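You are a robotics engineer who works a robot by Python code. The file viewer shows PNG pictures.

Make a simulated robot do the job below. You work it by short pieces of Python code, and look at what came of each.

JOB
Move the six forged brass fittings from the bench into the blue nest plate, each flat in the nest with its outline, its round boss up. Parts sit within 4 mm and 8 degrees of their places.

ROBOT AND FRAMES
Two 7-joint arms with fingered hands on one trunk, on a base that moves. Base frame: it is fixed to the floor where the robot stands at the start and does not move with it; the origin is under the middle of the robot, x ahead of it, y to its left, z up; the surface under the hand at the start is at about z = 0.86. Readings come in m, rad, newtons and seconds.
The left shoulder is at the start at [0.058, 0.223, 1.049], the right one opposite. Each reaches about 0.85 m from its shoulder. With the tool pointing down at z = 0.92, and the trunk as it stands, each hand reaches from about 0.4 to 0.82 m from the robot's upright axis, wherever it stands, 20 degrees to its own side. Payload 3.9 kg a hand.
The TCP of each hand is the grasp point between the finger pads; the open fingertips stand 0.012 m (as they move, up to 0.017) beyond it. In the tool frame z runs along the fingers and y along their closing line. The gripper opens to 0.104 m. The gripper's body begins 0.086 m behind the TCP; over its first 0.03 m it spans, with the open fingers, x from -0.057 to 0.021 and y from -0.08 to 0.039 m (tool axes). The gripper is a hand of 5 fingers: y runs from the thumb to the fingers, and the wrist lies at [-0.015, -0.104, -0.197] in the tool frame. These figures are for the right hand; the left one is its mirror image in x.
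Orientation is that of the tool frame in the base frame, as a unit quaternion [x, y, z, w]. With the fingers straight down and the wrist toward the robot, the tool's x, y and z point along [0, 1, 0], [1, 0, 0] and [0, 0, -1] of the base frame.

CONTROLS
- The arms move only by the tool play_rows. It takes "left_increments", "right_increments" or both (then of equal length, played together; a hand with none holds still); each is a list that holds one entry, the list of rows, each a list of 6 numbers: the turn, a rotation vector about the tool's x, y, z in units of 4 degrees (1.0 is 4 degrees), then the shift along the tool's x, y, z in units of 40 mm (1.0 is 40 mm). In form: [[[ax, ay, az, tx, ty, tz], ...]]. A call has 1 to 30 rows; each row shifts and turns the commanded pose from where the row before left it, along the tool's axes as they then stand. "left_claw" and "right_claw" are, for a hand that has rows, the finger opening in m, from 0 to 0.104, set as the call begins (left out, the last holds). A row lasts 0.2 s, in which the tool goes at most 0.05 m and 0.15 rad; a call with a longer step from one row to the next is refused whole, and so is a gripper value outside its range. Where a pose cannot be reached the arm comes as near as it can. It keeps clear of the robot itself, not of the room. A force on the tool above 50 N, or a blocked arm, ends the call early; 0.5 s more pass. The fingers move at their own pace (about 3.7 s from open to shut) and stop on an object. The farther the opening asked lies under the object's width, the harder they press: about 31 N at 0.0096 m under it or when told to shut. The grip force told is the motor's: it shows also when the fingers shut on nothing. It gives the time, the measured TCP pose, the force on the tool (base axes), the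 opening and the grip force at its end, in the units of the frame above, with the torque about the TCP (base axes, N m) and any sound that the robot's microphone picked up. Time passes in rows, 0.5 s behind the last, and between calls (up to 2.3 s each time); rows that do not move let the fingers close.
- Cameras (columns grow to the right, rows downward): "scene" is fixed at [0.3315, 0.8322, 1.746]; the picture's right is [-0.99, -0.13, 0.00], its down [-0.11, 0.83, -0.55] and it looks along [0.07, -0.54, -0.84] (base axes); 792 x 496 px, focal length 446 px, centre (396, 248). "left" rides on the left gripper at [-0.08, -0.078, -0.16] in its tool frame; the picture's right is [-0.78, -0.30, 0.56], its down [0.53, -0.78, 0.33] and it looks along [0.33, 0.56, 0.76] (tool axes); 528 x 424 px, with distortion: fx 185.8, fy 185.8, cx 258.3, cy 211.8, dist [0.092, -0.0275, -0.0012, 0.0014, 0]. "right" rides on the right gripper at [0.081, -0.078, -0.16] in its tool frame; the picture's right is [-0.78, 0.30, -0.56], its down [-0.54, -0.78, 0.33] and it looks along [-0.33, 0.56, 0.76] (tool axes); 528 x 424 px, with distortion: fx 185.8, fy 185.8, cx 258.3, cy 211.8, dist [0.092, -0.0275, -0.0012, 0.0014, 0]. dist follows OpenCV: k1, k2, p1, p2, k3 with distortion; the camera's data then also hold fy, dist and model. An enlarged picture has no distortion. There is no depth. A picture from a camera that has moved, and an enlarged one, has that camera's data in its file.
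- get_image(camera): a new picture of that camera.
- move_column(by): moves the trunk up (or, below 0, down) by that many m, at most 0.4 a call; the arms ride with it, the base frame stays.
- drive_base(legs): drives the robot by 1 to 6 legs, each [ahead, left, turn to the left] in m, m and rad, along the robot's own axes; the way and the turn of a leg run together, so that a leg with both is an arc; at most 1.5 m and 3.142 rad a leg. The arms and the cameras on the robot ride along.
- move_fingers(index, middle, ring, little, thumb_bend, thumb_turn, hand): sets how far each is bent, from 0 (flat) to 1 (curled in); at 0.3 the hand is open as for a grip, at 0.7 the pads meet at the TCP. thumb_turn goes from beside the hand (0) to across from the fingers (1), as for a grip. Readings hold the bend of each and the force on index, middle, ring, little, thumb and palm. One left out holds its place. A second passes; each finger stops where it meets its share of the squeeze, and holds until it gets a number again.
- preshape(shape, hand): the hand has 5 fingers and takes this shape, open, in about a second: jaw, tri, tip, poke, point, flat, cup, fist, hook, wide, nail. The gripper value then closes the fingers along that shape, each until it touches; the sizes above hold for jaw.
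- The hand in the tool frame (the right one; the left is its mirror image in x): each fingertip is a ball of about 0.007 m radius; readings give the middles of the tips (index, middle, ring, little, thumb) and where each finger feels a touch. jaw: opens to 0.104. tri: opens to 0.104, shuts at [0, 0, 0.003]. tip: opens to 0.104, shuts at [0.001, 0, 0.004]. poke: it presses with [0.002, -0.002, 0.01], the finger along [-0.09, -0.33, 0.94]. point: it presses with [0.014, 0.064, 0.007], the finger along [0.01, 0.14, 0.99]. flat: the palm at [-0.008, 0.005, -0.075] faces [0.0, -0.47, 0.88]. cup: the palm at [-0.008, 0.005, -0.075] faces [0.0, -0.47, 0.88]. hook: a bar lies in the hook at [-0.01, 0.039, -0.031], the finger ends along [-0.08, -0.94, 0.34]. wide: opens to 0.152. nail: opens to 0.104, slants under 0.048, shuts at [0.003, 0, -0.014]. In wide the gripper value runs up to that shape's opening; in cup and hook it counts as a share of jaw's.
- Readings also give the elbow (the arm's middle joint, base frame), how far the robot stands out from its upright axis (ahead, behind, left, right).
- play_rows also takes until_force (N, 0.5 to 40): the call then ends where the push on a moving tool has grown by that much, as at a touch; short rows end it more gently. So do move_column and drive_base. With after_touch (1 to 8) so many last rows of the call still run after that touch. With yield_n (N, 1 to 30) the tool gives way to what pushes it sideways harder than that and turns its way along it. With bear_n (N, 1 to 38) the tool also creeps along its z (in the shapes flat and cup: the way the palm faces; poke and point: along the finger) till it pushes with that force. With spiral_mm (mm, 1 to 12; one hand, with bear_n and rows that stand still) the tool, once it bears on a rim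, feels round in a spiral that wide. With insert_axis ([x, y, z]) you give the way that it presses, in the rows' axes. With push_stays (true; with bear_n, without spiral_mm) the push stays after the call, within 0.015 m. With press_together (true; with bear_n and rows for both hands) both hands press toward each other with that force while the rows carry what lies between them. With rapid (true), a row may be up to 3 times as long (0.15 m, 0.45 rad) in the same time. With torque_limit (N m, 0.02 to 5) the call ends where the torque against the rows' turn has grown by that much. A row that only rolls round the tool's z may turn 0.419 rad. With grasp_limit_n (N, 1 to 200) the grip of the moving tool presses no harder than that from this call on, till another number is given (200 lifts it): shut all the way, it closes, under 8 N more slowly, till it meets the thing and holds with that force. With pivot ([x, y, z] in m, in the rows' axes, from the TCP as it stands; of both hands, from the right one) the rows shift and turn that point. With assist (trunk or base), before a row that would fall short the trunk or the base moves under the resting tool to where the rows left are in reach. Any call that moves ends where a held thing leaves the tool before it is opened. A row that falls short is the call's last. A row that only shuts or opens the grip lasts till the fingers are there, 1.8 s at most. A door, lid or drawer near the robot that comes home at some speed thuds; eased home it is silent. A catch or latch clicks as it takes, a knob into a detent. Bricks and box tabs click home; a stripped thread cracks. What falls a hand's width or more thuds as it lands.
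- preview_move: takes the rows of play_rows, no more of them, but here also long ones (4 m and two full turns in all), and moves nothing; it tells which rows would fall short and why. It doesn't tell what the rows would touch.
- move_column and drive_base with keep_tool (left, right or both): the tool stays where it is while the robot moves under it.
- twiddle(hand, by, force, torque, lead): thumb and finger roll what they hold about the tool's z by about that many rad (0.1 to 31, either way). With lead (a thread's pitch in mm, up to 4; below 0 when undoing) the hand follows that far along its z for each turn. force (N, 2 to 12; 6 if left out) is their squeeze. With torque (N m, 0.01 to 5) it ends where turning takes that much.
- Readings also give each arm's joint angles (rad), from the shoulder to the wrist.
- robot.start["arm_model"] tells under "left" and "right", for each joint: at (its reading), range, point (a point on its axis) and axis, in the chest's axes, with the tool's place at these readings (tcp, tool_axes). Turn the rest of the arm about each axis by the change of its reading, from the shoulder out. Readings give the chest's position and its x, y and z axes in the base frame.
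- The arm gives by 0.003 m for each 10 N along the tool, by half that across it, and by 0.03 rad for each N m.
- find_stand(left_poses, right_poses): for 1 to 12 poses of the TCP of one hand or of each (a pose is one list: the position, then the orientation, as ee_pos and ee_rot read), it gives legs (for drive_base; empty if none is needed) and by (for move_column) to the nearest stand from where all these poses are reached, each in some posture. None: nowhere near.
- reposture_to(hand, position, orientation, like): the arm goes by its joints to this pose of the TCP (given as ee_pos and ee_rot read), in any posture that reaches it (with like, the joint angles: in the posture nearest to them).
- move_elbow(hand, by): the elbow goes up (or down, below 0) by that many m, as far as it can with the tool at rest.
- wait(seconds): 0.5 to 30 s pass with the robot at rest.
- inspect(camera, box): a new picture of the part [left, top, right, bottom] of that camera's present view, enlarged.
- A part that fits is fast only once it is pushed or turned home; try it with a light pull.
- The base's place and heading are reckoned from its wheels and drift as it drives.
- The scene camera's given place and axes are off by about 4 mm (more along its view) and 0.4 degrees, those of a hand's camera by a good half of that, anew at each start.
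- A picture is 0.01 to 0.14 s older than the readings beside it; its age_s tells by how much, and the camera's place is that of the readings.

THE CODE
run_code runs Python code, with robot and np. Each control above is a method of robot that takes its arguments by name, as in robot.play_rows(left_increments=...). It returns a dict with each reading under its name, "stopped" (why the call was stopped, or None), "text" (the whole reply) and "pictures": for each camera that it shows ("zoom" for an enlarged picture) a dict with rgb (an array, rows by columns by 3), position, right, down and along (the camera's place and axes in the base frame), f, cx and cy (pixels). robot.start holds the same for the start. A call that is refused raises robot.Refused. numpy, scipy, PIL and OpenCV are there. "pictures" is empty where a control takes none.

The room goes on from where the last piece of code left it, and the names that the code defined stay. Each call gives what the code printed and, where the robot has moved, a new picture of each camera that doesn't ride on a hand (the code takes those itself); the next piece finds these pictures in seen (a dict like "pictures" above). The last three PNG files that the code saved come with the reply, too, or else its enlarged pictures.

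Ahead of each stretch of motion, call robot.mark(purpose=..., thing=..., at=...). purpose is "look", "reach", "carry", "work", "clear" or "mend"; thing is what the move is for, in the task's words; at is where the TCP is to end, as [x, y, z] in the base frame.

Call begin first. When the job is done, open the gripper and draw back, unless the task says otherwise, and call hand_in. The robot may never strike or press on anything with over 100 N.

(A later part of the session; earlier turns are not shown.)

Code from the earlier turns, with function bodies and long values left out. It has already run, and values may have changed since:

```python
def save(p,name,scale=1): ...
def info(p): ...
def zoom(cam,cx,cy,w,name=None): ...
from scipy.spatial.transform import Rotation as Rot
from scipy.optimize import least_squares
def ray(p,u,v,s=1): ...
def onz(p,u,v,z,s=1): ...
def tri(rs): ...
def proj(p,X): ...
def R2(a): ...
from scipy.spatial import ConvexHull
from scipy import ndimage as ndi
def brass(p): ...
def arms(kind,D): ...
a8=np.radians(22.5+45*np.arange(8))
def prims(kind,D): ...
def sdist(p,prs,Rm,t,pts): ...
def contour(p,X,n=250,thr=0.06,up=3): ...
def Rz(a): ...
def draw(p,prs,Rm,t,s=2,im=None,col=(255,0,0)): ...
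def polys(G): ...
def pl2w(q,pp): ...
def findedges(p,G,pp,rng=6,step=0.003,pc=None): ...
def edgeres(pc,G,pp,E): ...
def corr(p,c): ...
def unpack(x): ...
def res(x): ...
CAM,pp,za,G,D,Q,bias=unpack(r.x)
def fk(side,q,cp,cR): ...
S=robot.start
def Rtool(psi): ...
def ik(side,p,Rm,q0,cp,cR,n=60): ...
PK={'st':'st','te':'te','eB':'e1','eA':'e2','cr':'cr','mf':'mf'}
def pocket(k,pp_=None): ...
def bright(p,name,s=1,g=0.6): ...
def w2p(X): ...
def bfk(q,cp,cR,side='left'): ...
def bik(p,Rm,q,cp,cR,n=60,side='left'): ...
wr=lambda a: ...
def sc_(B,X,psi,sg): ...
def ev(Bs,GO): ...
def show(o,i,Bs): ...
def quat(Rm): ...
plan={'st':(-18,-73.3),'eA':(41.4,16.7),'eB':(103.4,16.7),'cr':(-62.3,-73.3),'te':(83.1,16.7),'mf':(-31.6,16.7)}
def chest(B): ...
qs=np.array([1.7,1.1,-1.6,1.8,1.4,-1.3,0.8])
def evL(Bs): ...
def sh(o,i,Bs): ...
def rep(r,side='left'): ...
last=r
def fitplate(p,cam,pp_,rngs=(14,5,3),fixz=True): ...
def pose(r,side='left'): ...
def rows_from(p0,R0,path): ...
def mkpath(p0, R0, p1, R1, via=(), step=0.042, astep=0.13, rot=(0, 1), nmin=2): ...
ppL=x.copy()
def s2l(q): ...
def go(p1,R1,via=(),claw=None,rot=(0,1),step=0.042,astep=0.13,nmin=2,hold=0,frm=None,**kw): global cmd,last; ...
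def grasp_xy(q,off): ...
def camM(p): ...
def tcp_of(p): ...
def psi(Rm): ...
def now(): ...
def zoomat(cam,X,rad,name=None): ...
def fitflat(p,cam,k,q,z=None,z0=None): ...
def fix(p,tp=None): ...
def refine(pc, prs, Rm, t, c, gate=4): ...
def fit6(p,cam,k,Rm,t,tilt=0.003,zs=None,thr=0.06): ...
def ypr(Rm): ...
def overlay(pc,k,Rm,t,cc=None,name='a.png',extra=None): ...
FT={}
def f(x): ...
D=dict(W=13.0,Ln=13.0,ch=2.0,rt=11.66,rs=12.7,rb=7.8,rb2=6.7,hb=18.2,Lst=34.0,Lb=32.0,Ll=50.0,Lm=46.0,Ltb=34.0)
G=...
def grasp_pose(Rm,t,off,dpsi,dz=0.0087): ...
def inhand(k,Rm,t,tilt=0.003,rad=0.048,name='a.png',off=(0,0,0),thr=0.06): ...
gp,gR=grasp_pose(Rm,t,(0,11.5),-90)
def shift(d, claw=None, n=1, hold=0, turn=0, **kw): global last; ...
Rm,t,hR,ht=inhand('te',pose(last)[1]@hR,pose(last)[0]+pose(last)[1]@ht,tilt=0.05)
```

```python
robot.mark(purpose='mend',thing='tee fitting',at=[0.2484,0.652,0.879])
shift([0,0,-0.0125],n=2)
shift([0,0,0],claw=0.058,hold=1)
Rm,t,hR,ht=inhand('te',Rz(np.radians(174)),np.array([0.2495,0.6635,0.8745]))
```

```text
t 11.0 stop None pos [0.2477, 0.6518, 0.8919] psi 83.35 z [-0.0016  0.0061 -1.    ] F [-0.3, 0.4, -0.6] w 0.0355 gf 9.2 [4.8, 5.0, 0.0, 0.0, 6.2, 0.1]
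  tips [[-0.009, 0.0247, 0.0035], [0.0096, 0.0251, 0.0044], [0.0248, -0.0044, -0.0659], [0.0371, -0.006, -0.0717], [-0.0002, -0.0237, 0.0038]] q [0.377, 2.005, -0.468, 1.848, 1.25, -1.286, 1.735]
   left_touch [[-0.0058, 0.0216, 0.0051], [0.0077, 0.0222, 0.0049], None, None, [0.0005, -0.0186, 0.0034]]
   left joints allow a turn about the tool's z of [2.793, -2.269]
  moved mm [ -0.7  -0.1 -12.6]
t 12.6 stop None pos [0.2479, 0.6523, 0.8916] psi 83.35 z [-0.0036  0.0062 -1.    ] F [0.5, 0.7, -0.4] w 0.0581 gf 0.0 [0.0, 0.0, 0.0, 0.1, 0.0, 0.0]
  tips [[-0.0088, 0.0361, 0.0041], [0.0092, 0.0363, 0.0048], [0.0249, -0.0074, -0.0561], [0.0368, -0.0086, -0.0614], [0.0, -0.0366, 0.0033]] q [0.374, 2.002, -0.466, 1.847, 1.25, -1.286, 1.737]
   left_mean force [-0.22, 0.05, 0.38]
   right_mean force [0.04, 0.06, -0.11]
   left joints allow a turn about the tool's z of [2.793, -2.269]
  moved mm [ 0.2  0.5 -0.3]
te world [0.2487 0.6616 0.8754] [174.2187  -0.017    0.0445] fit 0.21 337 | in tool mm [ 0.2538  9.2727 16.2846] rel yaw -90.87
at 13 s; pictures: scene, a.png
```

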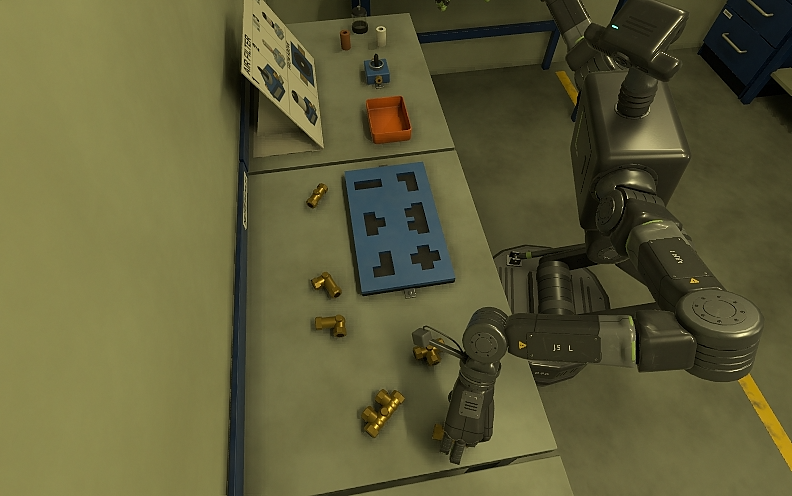

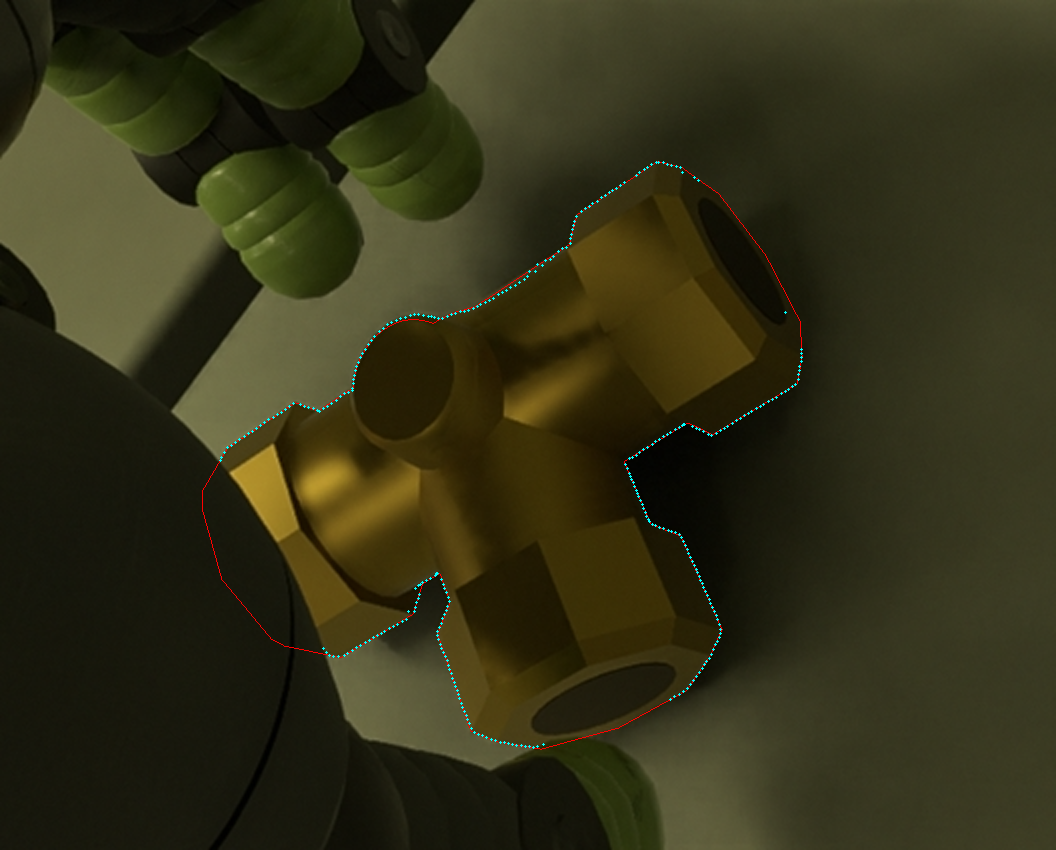

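```python
tR=pose(last)[1]
shift(tR@[0.0003,-0.002,0.0128],n=2,turn=0.8)
shift([0,0,0],claw=0.033,hold=1,grasp_limit_n=22)
Rm,t,hR,ht=inhand('te',Rm,t,tilt=0.05)
```

```text
t 13.6 stop None pos [0.2468, 0.6502, 0.8776] psi 83.81 z [-0.0017  0.0061 -1.    ] F [-0.9, 0.3, 0.3] w 0.0581 gf 0.0 [0.1, 0.0, 0.1, 0.0, 0.1, 0.1]
  tips [[-0.0088, 0.0361, 0.0041], [0.0092, 0.0363, 0.0048], [0.0251, -0.0073, -0.0547], [0.0361, -0.0091, -0.0618], [0.0, -0.0366, 0.0033]] q [0.349, 1.997, -0.475, 1.857, 1.232, -1.269, 1.775]
   left joints allow a turn about the tool's z of [2.967, -2.269]
  moved mm [ -1.1  -2.1 -14. ]
t 14.9 stop None pos [0.2468, 0.6506, 0.8774] psi 83.81 z [-0.0017  0.0061 -1.    ] F [0.3, 0.7, -0.1] w 0.0393 gf 21.1 [10.4, 9.7, 0.1, 0.0, 19.5, 0.0]
  tips [[-0.0092, 0.028, 0.004], [0.0082, 0.0279, 0.0036], [0.0249, -0.0071, -0.0606], [0.0355, -0.0077, -0.0667], [-0.0004, -0.0283, 0.0029]] q [0.349, 1.997, -0.475, 1.857, 1.232, -1.269, 1.775]
   left_mean force [-0.08, -0.11, -0.13]
   left_touch [[-0.0096, 0.0228, 0.0039], [0.0073, 0.0237, 0.0027], None, None, [0.0003, -0.0234, 0.0028]]
   right_mean force [-0.25, 0.16, 0.13]
   left joints allow a turn about the tool's z of [2.967, -2.269]
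  moved mm [ 0.   0.4 -0.2]
te world [0.2485 0.6603 0.8741] [173.5246   0.1565   0.0651] fit 0.18 245 | in tool mm [-0.6367  9.7621  3.3783] rel yaw -89.71
at 15 s; pictures: scene, a.png
```

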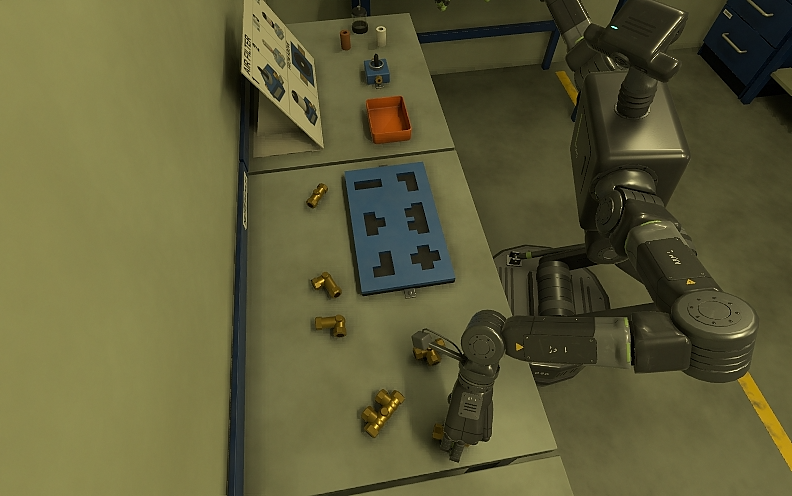

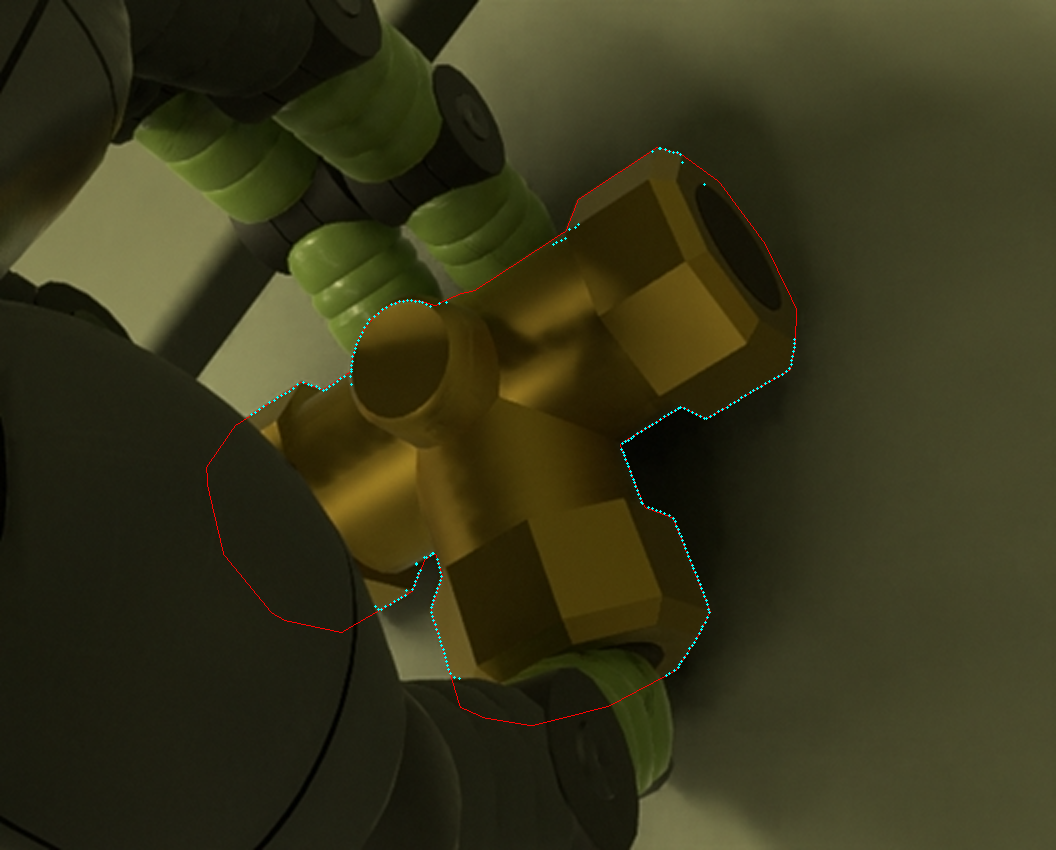

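```python
def place_pose(k,yaw,hR,ht,z,pp_):
    # upright tool, turned so that the held part has this yaw (rad), part's middle over the pocket
    rel=-ypr(Rtool(0)@hR)[0]; Rt=Rtool(np.degrees(yaw)+rel); return np.r_[pocket(k,pp_)[:2],z]-Rt@ht,Rt
def carry(k,dyaw,zc=0.965):
    p1,R1=place_pose(k,ppL[2]+np.radians(dyaw),hR,ht,0.9045,ppL); p0=pose(last)[0]
    robot.mark(purpose='carry',thing=NAME[k],at=(p1-[0,0,0.014]).tolist())
    go(p1,R1,via=[[*p0[:2],zc-0.03],[*(p0[:2]*.92+p1[:2]*.08),zc],[*(p0[:2]*.08+p1[:2]*.92),zc],[*p1[:2],zc-0.025]],rot=(0.05,0.92),step=0.036,astep=0.12)
NAME=dict(te='tee fitting',st='straight fitting',cr='cross fitting',mf='double tee fitting',eA='elbow fitting',eB='mirrored elbow fitting')
def plate6(p,cam,pp_):
    # plate pose with free tilt, given back as a rigid correction of the camera
    x,E,e=fitplate(p,cam,pp_,rngs=(16,6,3),fixz=False); pc=corr(p,CAM[cam]); c=np.r_[x[:2],x[3]]
    def mv(w):
        Rw=Rot.from_rotvec([w[0],w[1],0]).as_matrix().T;q=dict(pc);q['position']=Rw@(pc['position']-c)+c
        for a in('right','down','along'): q[a]=Rw@pc[a]
        return q
    r=least_squares(lambda y:edgeres(mv(y[4:]),G,y[:4],E),np.r_[x,0,0],loss='cauchy',f_scale=.5,x_scale=[.001,.001,.005,.001,.005,.005])
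    y=r.x;Rw=Rot.from_rotvec([y[4],y[5],0]).as_matrix()
    return Rw@Rz(y[2]),Rw@(np.r_[y[:2],y[3]]-c)+c,len(E),np.median(abs(r.fun)),x
def over(k,dyaw,rad=0.048,off=(0,0,0),tilt=0.05,thr=0.06):
    global hR,ht,Rm,t,PR,Pt
    tp,tR=pose(last)
    Rm,t,hR,ht=inhand(k,tR@hR,tp+tR@ht,tilt=tilt,rad=rad,off=off,thr=thr)
    p=fix(zoomat('left',(pocket(k,ppL)*2+np.r_[ppL[:2],ppL[3]])/3,0.14)); PR,Pt,n,e,x=plate6(p,'l',ppL)
    overlay(corr(p,CAM['l']),k,Rm,t,None,'b.png',x)
    pk=PR@np.array([G[PK[k]+'x'],G[PK[k]+'y'],0])/1000+Pt
    d=PR.T@(t-pk); a=ypr(PR.T@Rm); a[0]=wr(a[0]-dyaw)
    print('plate',Pt,ypr(PR),n,round(e,2)); print('part - pocket (plate axes) mm',d*1000,'ypr',a)
    print('tip gaps mm',[round(float((PR.T@(tp+tR@np.array(last['left_fingertips'][i])-Pt))[2]*1000-7),1) for i in(0,1,2,4)])
    return d,a
carry('te',90)
d,a=over('te',90)
```

```text
t 19.5 stop None pos [0.4571, 0.2067, 0.9088] psi 17.09 z [ 0.  0. -1.] F [-0.2, 0.3, -2.9] w 0.0393 gf 19.8 [9.0, 8.2, 0.0, 0.0, 17.2, 0.1]
  tips [[-0.0076, 0.0289, 0.0043], [0.0097, 0.0282, 0.003], [0.025, -0.0039, -0.0661], [0.0378, -0.0056, -0.0708], [-0.0004, -0.0283, 0.0029]] q [-0.843, 2.515, 1.011, 1.817, 1.288, -1.18, 1.538]
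   left_touch [[-0.0085, 0.0229, 0.0032], [0.0095, 0.0233, 0.0029], None, None, [-0.0005, -0.0234, 0.003]]
   left joints allow a turn about the tool's z of [2.094, -0.349]
  rows 18 err mm [-0.8477 -0.2954  0.9217] deg [0.     0.     0.0482]
te world [0.4814 0.2295 0.8686] [106.0862   2.0723   5.041 ] fit 0.92 174 | in tool mm [14.6879 29.8876 40.217 ] rel yaw -89.00
plate [0.4092 0.1918 0.8834] [16.7673  0.0537  0.0073] 285 0.08
part - pocket (plate axes) mm [ 20.0165  15.3214 -14.7084] ypr [-0.683   2.079   4.9873]
tip gaps mm [14.2, 15.5, 84.6, 15.6]
at 20 s; pictures: scene, a.png, b.png
```

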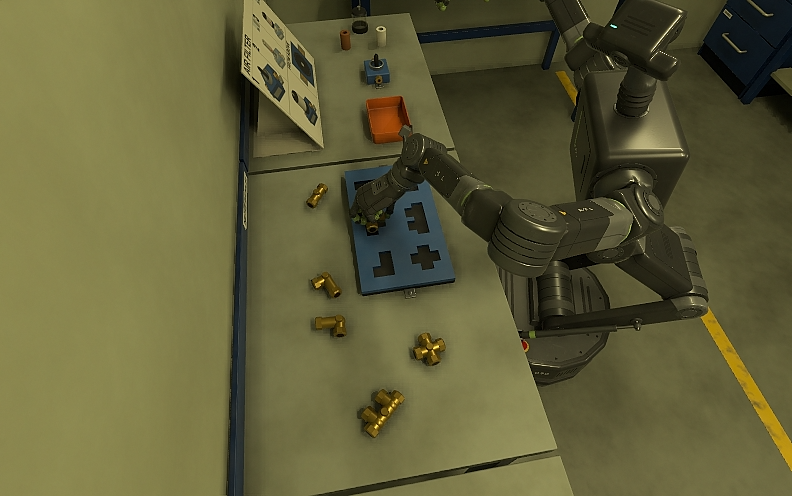

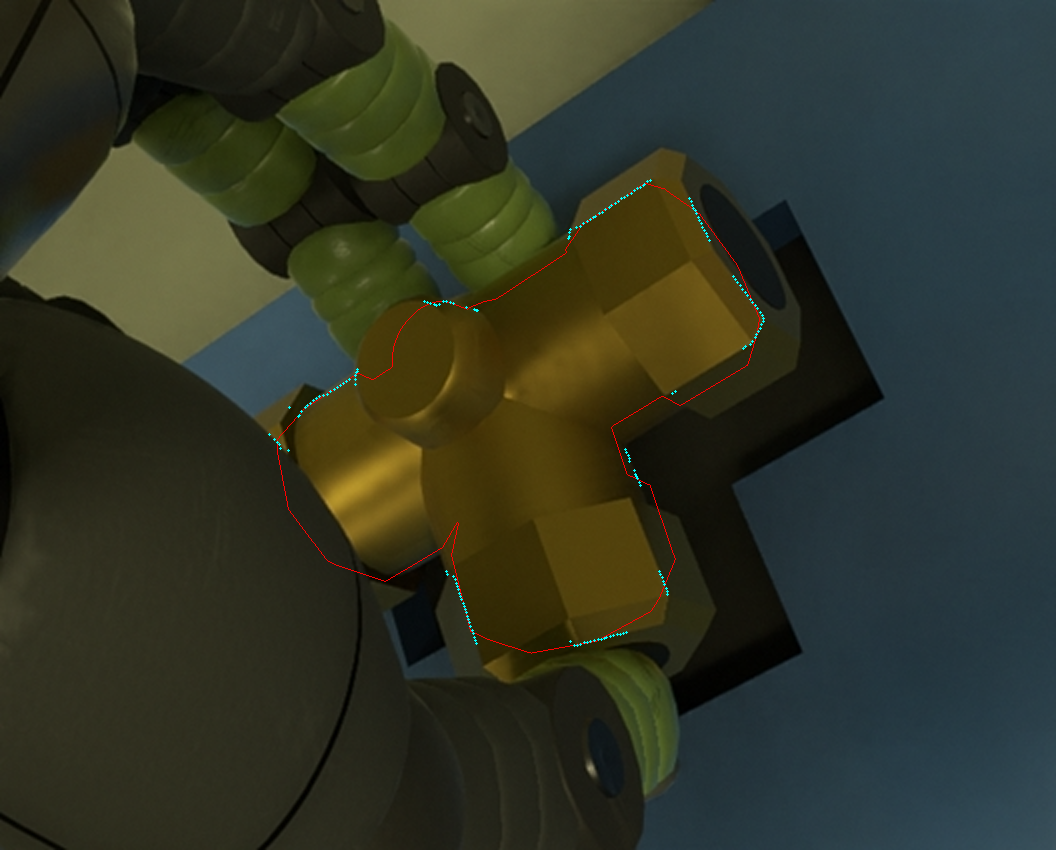

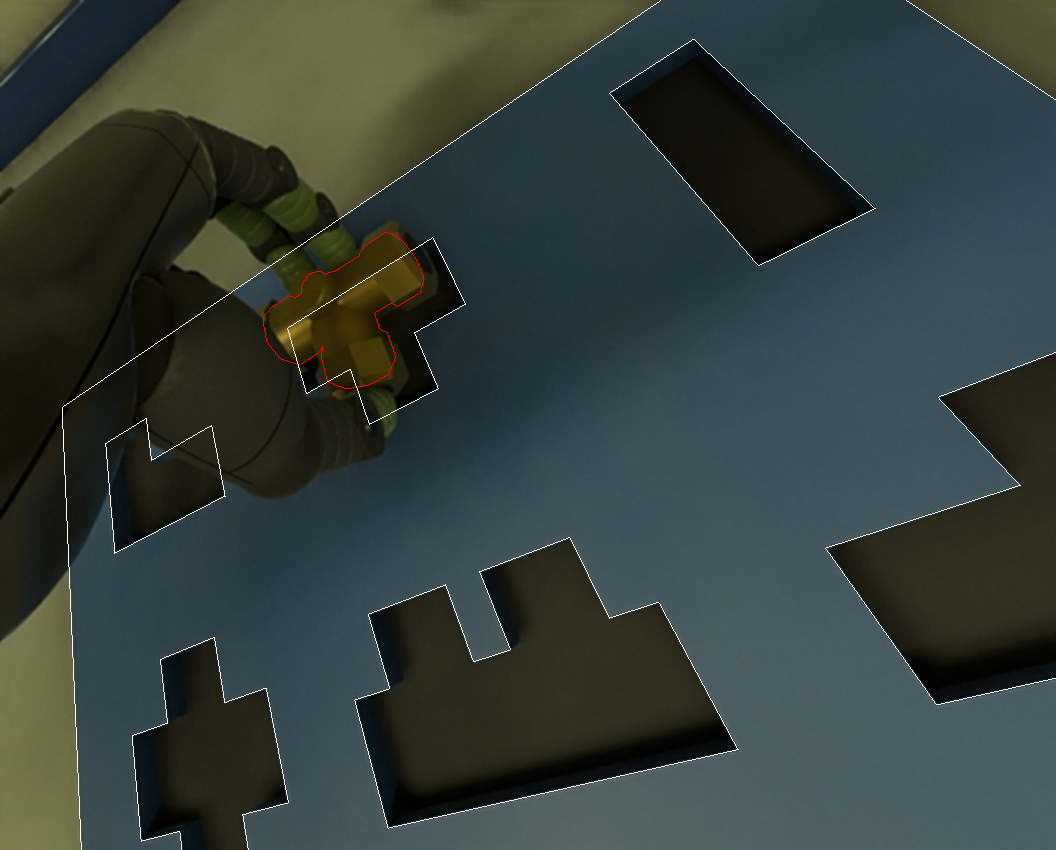

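```python
def medges(k,cam):
    # edge points and tangents in the part's frame (m), seen from cam
    P_=[];T_=[];kk=1/np.cos(np.pi/8);cam=cam*1000
    def seg(a,b,n):
        for s in (np.arange(n)+1)/(n+1): P_.append(a+(b-a)*s);T_.append((b-a)/np.linalg.norm(b-a))
    for c,a,L in arms(k,D):
        a=np.radians(a);u=np.array([np.cos(a),np.sin(a),0]);v=np.array([-u[1],u[0],0]);w=np.array([0,0,1.]);c3=np.array([*c,0.])
        ring=lambda s,r,an:c3+s*u+r*(np.outer(np.cos(an),v)+np.outer(np.sin(an),w))
        r0,r1,r2=ring(L-D['Ln'],D['W']*kk,a8),ring(L-D['ch'],D['W']*kk,a8),ring(L,(D['W']-D.get('ch2',2))*kk,a8)
        for i in range(8):
            seg(r0[i],r1[i],6)
            for r_ in(r0,r1,r2): seg(r_[i],r_[(i+1)%8],5)
        e=cam-c3;ev_,ew=e@v,e@w;ph=np.arctan2(ew,ev_);dl=np.arccos(D['rt']/np.hypot(ev_,ew))
        for an in(ph+dl,ph-dl): seg(ring(7,D['rt'],[an])[0],ring(L-D['Ln'],D['rt'],[an])[0],int((L-20)/1.5))
    P_=np.array(P_)/1000;T_=np.array(T_);d=cam/1000-P_;vis=np.ones(len(P_),bool)
    for q in prims(k,D):
        E=ConvexHull(q).equations;num=-(P_@E[:,:3].T+E[:,3]+0.00008);den=d@E[:,:3].T
        with np.errstate(all='ignore'): s=num/den
        vis&=~(np.maximum(np.where(den<0,s,-9).max(1),0)<np.where(den>0,s,9).min(1))
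    return P_[vis],T_[vis]
def match(pc,k,Rm,t,rg):
    P_,T_=medges(k,Rm.T@(pc['position']-t));X=P_@Rm.T+t;u=proj(pc,X);tn=proj(pc,X+T_@Rm.T*1e-4)-u;tn/=np.linalg.norm(tn,axis=1)[:,None];n=np.c_[-tn[:,1],tn[:,0]]
    a=np.sqrt(ndi.gaussian_filter(pc['rgb'].astype(float),(0.8,0.8,0))+4);H,W=a.shape[:2];ss=np.arange(-rg-1,rg+1.01,0.25)
    xy=u[:,None,None]+ss[None,:,None,None]*n[:,None,None]+np.arange(-2,3)[None,None,:,None]*tn[:,None,None]-0.5
    col=np.stack([ndi.map_coordinates(a[...,j],[xy[...,1],xy[...,0]],order=1).mean(2) for j in range(3)],-1)
    g=np.linalg.norm(col[:,4:]-col[:,:-4],axis=2);s=ss[2:-2];out=[]
    for i in range(len(u)):
        if not(rg+4<u[i,0]<W-rg-4 and rg+4<u[i,1]<H-rg-4): continue
        gi=g[i];j=np.where((gi[1:-1]>=gi[:-2])&(gi[1:-1]>gi[2:])&(gi[1:-1]>max(0.16,0.3*gi.max())))[0]+1
        if not len(j): continue
        j=j[np.argmin(abs(s[j]))];o=0.5*(gi[j-1]-gi[j+1])/(gi[j-1]-2*gi[j]+gi[j+1])
        out.append(np.r_[P_[i],u[i]+(s[j]+.25*o)*n[i],n[i]])
    return np.array(out)
def track(pcs,k,Rm,t,tilt=0.1,rgs=(12,8,5,3,2)):
    x=np.zeros(6);P_=lambda x:(Rot.from_rotvec(x[3:]*.02).as_matrix()@Rm,t+x[:3]*.001)
    for rg in rgs:
        Ms=[match(pc,k,*P_(x),rg) for pc in pcs]
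        def d(x):
            R_,t_=P_(x);return np.concatenate([((proj(pc,M[:,:3]@R_.T+t_)-M[:,3:5])*M[:,5:]).sum(1) for pc,M in zip(pcs,Ms)])
        fs=rg/4
        x=least_squares(lambda x:np.r_[(lambda e:np.sign(e)*np.sqrt(np.log1p((e/fs)**2))*.5)(d(x)),x[3:5]*.02/tilt,x[:3]/5],x).x
    e=d(x);return (*P_(x),np.median(abs(e)),Ms)
def inhand(k,Rm,t,tilt=0.003,rad=0.048,name='a.png',off=(0,0,0),thr=None,rgs=(12,8,5,3,2)):
    global pcl
    pcl=corr(fix(zoomat('left',t+Rm@np.array(off)/1000,rad)),CAM['l']); Rm,t,e,Ms=track([pcl],k,Rm,t,tilt,rgs); tp,tR=pose(last)
    print(k,'world',t,ypr(Rm),'fit',round(e,2),len(Ms[0]),'| in tool mm',tR.T@(t-tp)*1000,'rel yaw %.2f'%wr(psi(tR)-ypr(Rm)[0]))
    overlay(pcl,k,Rm,t,Ms[0][:,3:5],name); return Rm,t,tR.T@Rm,tR.T@(t-tp)
for k in('te','mf'):
    R_,t_,e,Ms=track([FT[k][3]],k,*FT[k][:2]);print(k,(t_-FT[k][1])*1000,ypr(R_),e,len(Ms[0]))
hR=Rtool(0).T@Rz(np.radians(89.7));ht=np.array([-0.6,9.8,3.4])/1000
d,a=over('te',90)
```

```text
te [ 0.0023  0.0031 -0.0182] [173.2234  -0.0887   0.2179] 0.20042738619334097 337
mf [-0.1222 -0.082   0.29  ] [-121.6124   -0.2698   -0.0378] 0.17917599707506623 408
te world [0.4665 0.2094 0.905 ] [107.2736  -0.2736   0.5066] fit 0.27 246 | in tool mm [-0.1984  9.7635  3.7813] rel yaw -90.19
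plate [0.4092 0.1918 0.8834] [16.7665  0.0658  0.0041] 285 0.08
part - pocket (plate axes) mm [-0.0632  0.3273 21.729 ] ypr [ 0.5074 -0.2689  0.4408]
tip gaps mm [14.2, 15.5, 84.6, 15.6]
at 20 s; pictures: a.png, b.png
```

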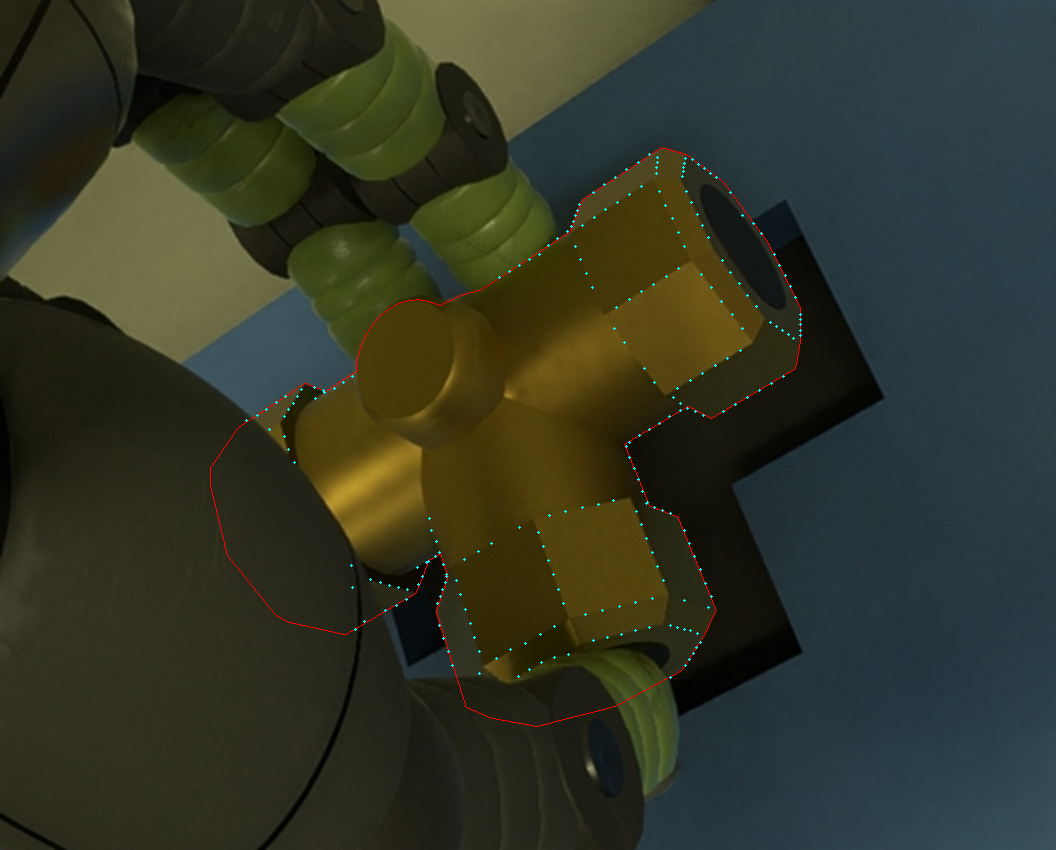

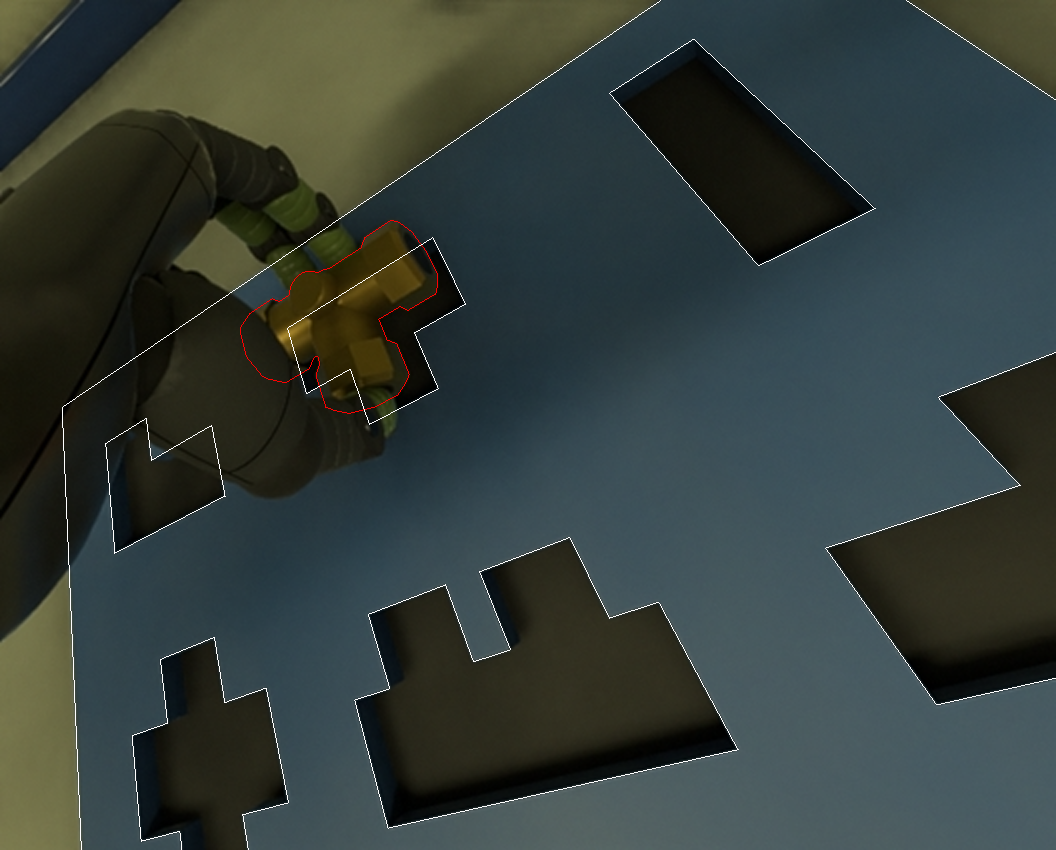

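```python
shift(PR@[-d[0],-d[1],-0.016],n=4,turn=-a[0],until_force=4)
d,a=over('te',90)
```

```text
t 20.6 stop None pos [0.4595, 0.2079, 0.8955] psi 16.67 z [ 0.0044 -0.0008 -1.    ] F [0.3, 0.8, -3.2] w 0.0393 gf 19.8 [9.1, 8.2, 0.0, 0.0, 17.9, 0.0]
  tips [[-0.0076, 0.0289, 0.0043], [0.0097, 0.0282, 0.003], [0.025, -0.0039, -0.0661], [0.0378, -0.0056, -0.0708], [-0.0004, -0.0283, 0.0029]] q [-0.866, 2.517, 0.993, 1.824, 1.25, -1.154, 1.562]
   left_touch [[-0.0096, 0.0229, 0.004], [0.0087, 0.0238, 0.0036], None, None, [0.0, -0.0225, 0.0034]]
   left joints allow a turn about the tool's z of [2.094, -0.349]
  moved mm [  2.4   1.2 -13.3]
te world [0.4689 0.2105 0.8918] [106.8038  -0.1246   0.2619] fit 0.25 247 | in tool mm [-0.2398  9.7028  3.6952] rel yaw -90.13
plate [0.4104 0.1924 0.8848] [16.8425  0.1763 -0.1143] 269 0.07
part - pocket (plate axes) mm [1.2192 0.3204 7.2557] ypr [-0.0383 -0.239   0.0857]
tip gaps mm [-0.2, 1.1, 70.0, 0.8]
at 21 s; pictures: scene, a.png, b.png
```

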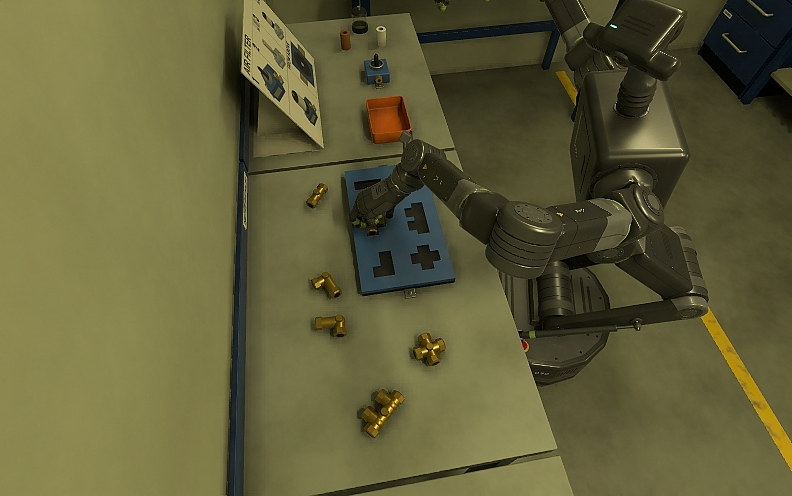

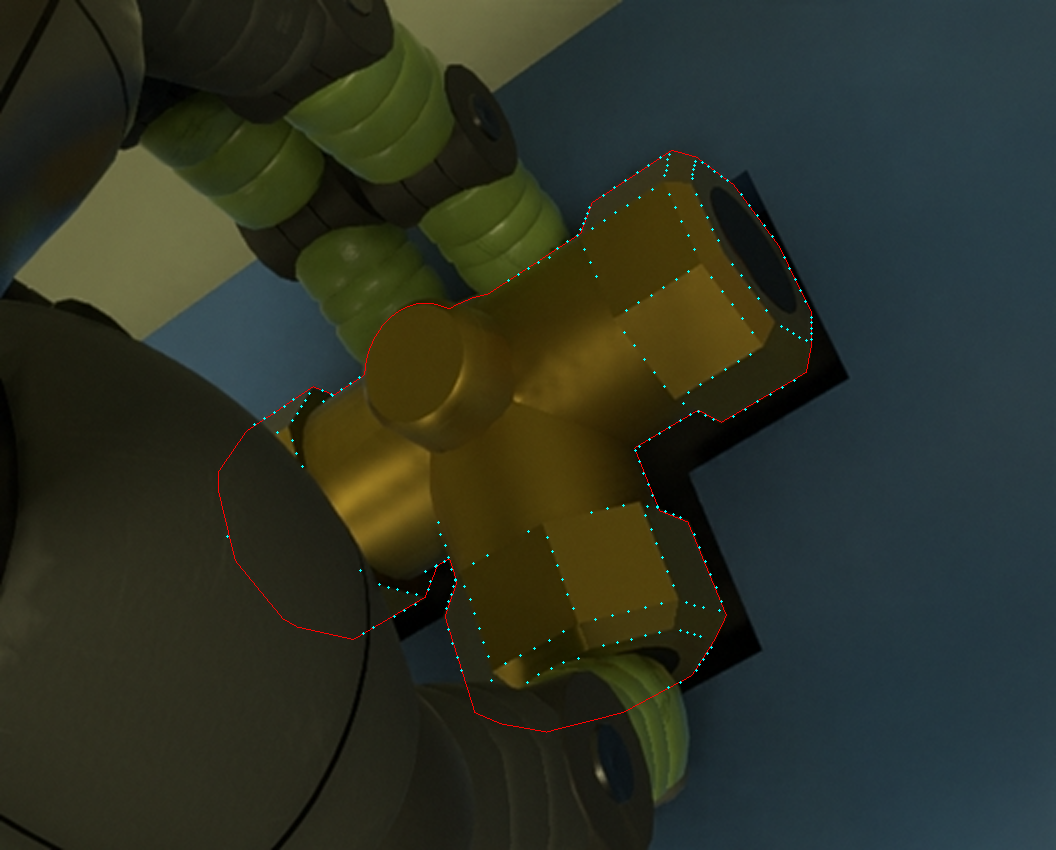

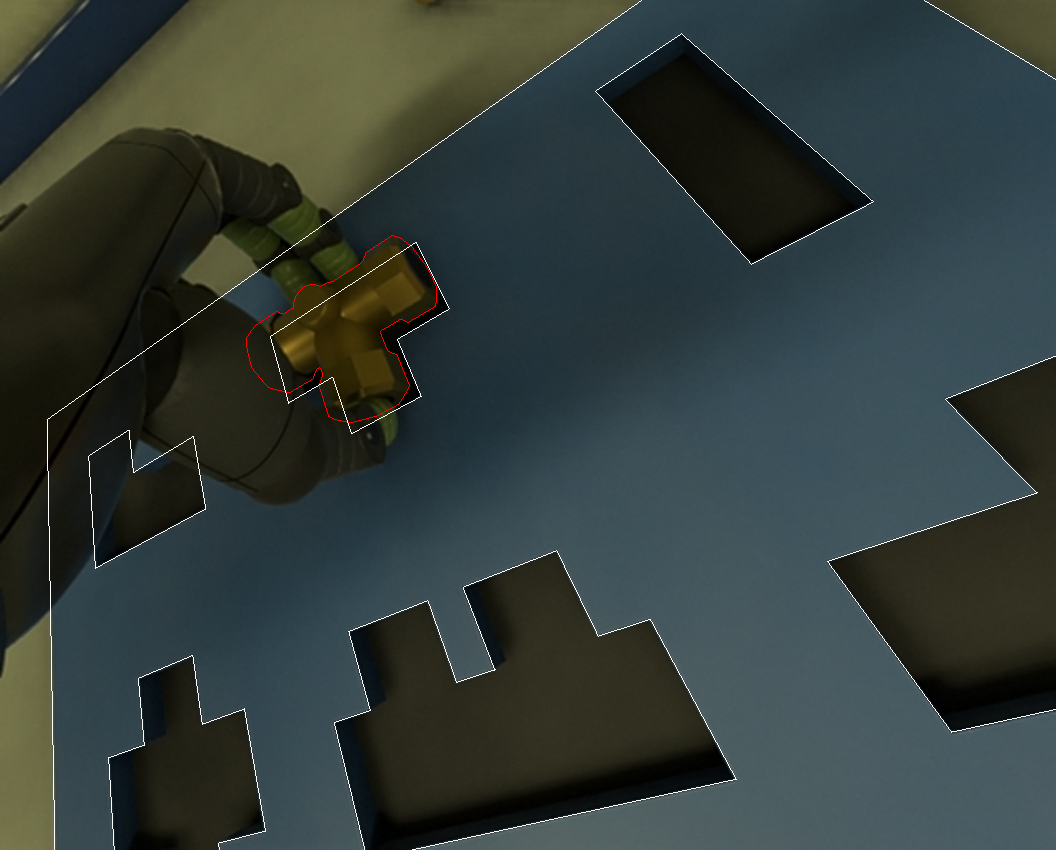

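```python
shift(PR@[-0.001,-0.0003,-0.001],n=1)
robot.mark(purpose='clear',thing=NAME['te'],at=[float(v) for v in pose(last)[0]])
shift([0,0,0],claw=0.056)
ht=ht+[0,0,0.003]
d,a=over('te',90)
p0,R0=pose(last)
def trip(k,p0,R0):
    a,b=plan[k];q=s2l(Q[k]);path=[(np.r_[p0[:2],0.95],R0)]+[(np.r_[q[:2],z],Rtool(a)) for z in(0.95,0.878,0.95)]+[(np.r_[pocket(k)[:2],z],Rtool(b)) for z in(0.95,0.893)]
    return robot.preview_move(left_increments=[rows_from(p0,R0,path)])['text'].split('left fingertips')[0]
plan['cr']=(27.7,16.7)
for k in('st','eA','eB','cr','mf'): print(k,trip(k,p0,R0))
```

```text
t 21.0 stop None pos [0.4581, 0.2056, 0.893] psi 16.67 z [ 0.0044 -0.0008 -1.    ] F [1.3, 1.2, 1.0] w 0.0393 gf 18.5 [9.8, 8.7, 0.1, 0.0, 21.7, 0.0]
  tips [[-0.0076, 0.0289, 0.0043], [0.0097, 0.0282, 0.003], [0.025, -0.0039, -0.0661], [0.0378, -0.0056, -0.0708], [0.0005, -0.0285, 0.0032]] q [-0.866, 2.517, 0.993, 1.826, 1.248, -1.155, 1.566]
   left_touch [[-0.0088, 0.0239, 0.0042], [0.0085, 0.0239, 0.0033], None, None, [-0.0005, -0.024, 0.0036]]
   left joints allow a turn about the tool's z of [2.094, -0.349]
  moved mm [-1.4 -2.3 -2.5]
t 23.4 stop None pos [0.4577, 0.2059, 0.8929] psi 16.67 z [ 0.0044 -0.0008 -1.    ] F [-0.2, -0.2, -0.1] w 0.0567 gf 0.2 [0.1, 0.0, 0.0, 0.1, 0.3, 0.0]
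  tips [[-0.0085, 0.0349, 0.0039], [0.0088, 0.0349, 0.0044], [0.025, -0.0065, -0.0573], [0.0359, -0.0083, -0.0641], [0.0002, -0.0372, 0.0025]] q [-0.866, 2.517, 0.991, 1.827, 1.248, -1.154, 1.566]
   left_mean force [0.04, -0.08, -0.25]
   left_touch [None, None, None, None, [-0.0033, -0.0407, 0.0122]]
   right_mean force [-0.07, 0.18, 0.08]
   left joints allow a turn about the tool's z of [2.094, -0.349]
  moved mm [-0.4  0.3 -0.1]
te world [0.4664 0.2083 0.8855] [106.4019   0.1851   0.1306] fit 0.26 276 | in tool mm [-0.2124  8.9696  7.4736] rel yaw -89.73
plate [0.4095 0.1908 0.8823] [16.8191  0.1834 -0.0994] 287 0.09
part - pocket (plate axes) mm [-0.4899  0.2757  3.3112] ypr [-0.4178  0.0843 -0.0521]
tip gaps mm [0.1, -0.4, 61.0, 1.0]
st left hand would fall short: row 2, 3, 4, 5, 6 (row 2: joint 1, 2 at its end (1 is at the shoulder); short by 0.103 m and 0.349 rad; another posture of the arm reaches the last pose; with assist the robot looks for a place from which the rows are in reach)

eA left hand would fall short: row 5, 6 (row 5: joint 1, 2 at its end (1 is at the shoulder); short by 0.145 m and 0.175 rad; another posture of the arm reaches the last pose; with assist the robot looks for a place from which the rows are in reach)

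eB every row is in reach

cr every row is in reach

mf every row is in reach
at 23 s; pictures: scene, a.png, b.png
```

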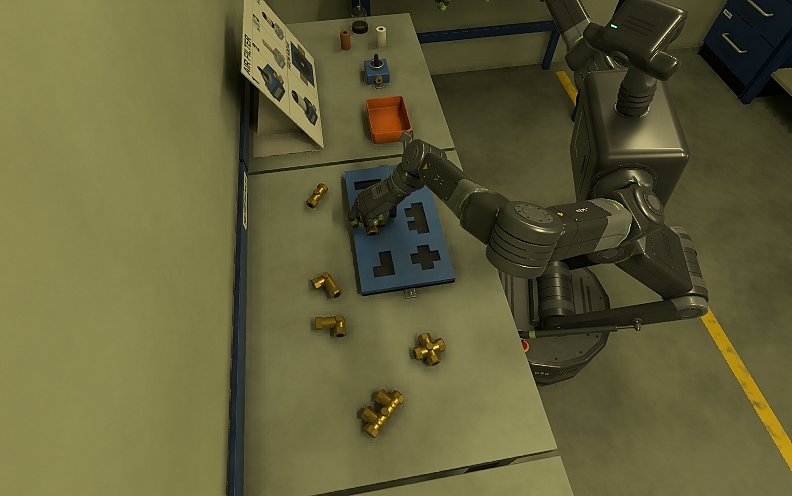

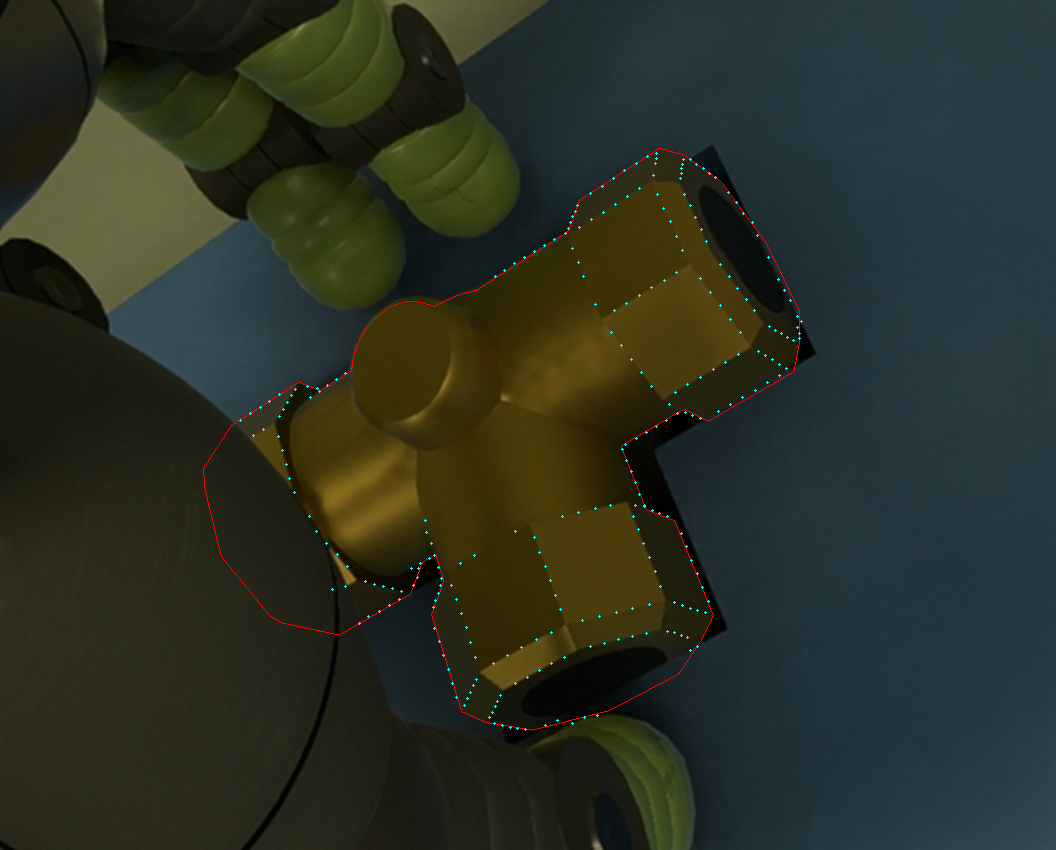

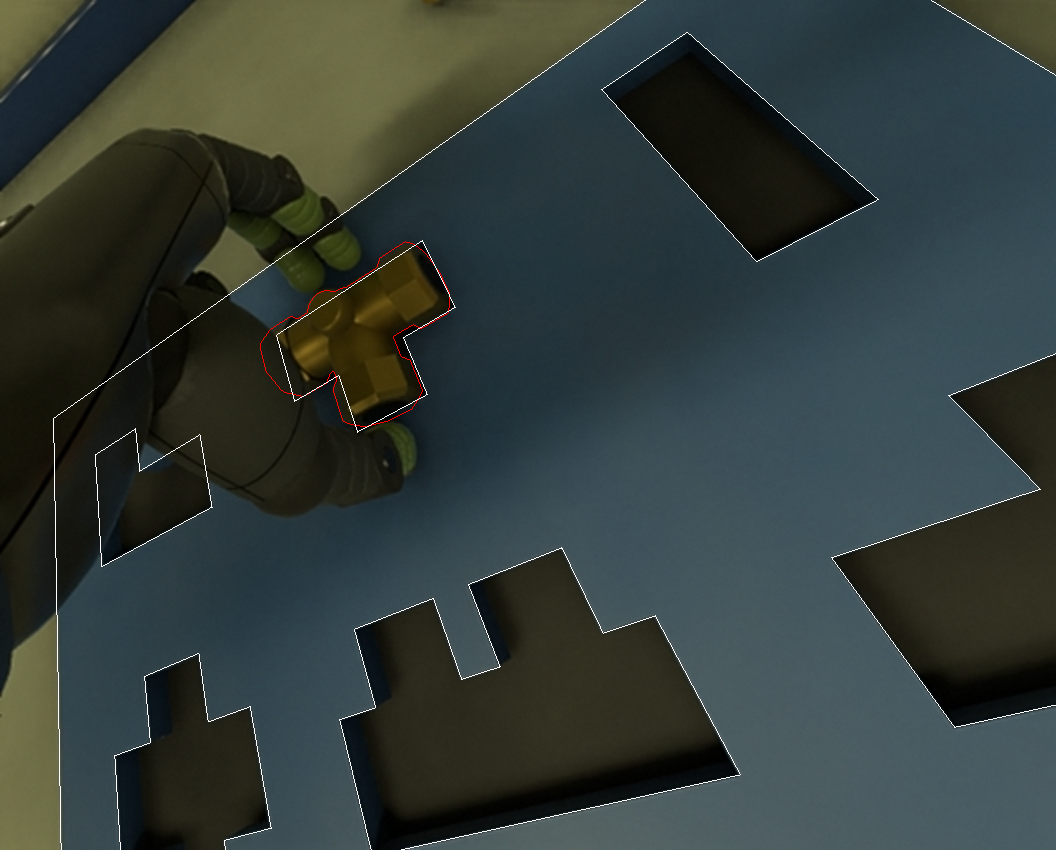

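```python
import itertools
ppL=np.array([0.4097,0.1917,np.radians(16.8),0.883])
plan.update(eB=(13.4,-73.3),eA=(-48.6,-73.3))
def trips(ks,p0,R0):
    path=[(np.r_[p0[:2],0.95],R0)]
    for k in ks:
        a,b=plan[k];q=s2l(Q[k]);path+=[(np.r_[q[:2],z],Rtool(a)) for z in(0.95,0.878,0.95)]+[(np.r_[pocket(k)[:2],z],Rtool(b)) for z in(0.95,0.893)]
    return robot.preview_move(left_increments=[rows_from(p0,R0,path)])['text'].split('left fingertips')[0][:110].strip()
for cr in((27.7,16.7),(-62.3,-73.3)):
    plan['cr']=cr;print(cr,trips(['cr','st'],p0,R0))
for ks in(['mf','st'],['eB','st'],['eA','st'],['cr','mf','eB','eA','st']): print(ks,trips(ks,p0,R0))
cp,cR=np.array(last['chest position']),np.array(last['chest axes']).T
qn=np.array(last['left_joint angles'])
qa=bik(np.array([np.r_[p0[:2],0.95]]),R0[None],qn[None],cp,cR,6)[0][0]
for k,a in(('cr',27.7),('cr',-62.3),('mf',-31.6),('eB',13.4),('eA',-48.6),('st',-18)):
    qb,e,mg,pts=bik(np.array([np.r_[Q[k][:2],0.93]]),Rtool(a)[None],qs[None],cp,cR,60)
    s=np.linspace(0,1,21)[:,None];X,Rx,_,_=bfk(qa+(qb[0]-qa)*s,cp,cR);dev=X-(X[0]+(X[-1]-X[0])*s)
    print(k,a,np.round(qb[0],2),mg,'dev',np.abs(dev).max(0),'zmin',X[:,2].min())
```

```text
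(27.7, 16.7) left hand would fall short: row 7, 8, 9, 10, 11 (row 7: joint 1, 2 at its end (1 is at the shoulder); short by
(-62.3, -73.3) left hand would fall short: row 7, 8, 9, 10, 11 (row 7: joint 1, 2 at its end (1 is at the shoulder); short by
['mf', 'st'] left hand would fall short: row 7, 8, 9, 10, 11 (row 7: joint 1, 2 at its end (1 is at the shoulder); short by
['eB', 'st'] left hand would fall short: row 7, 8, 9, 10, 11 (row 7: joint 1, 2 at its end (1 is at the shoulder); short by
['eA', 'st'] left hand would fall short: row 5, 6, 7, 8, 9, 10, 11 (row 5: joint 1, 2 at its end (1 is at the shoulder); sh
['cr', 'mf', 'eB', 'eA', 'st'] left hand would fall short: row 20, 21, 22, 23, 24, 25, 26 (row 20: joint 1, 2 at its end (1 is at the shoulde
cr 27.7 [ 1.77  1.67 -1.33  2.1   1.2  -1.4   0.91] [0.418] dev [0.0931 0.2293 0.1282] zmin 0.9300000000000002
cr -62.3 [ 1.77  1.53 -1.36  1.5   2.13 -1.5  -1.07] [0.5033] dev [0.1256 0.2458 0.1154] zmin 0.9247476680611464
mf -31.6 [ 1.84  1.34 -1.4   0.91  1.96 -1.43 -0.97] [0.5785] dev [0.1573 0.2756 0.1442] zmin 0.9065748153467054
eB 13.4 [ 1.85  1.11 -1.48  1.44  1.25 -1.21  0.59] [0.7929] dev [0.1468 0.323  0.1149] zmin 0.8824970251658559
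eA -48.6 [ 1.79  0.77 -1.37  0.86  1.89 -1.31 -0.78] [0.7011] dev [0.1786 0.3789 0.1022] zmin 0.8327726778330571
st -18 [ 1.83  0.29 -1.46  0.85  1.38 -1.1   0.28] [0.6928] dev [0.1675 0.4882 0.1778] zmin 0.7582364206834582
at 23 s; pictures: scene
```

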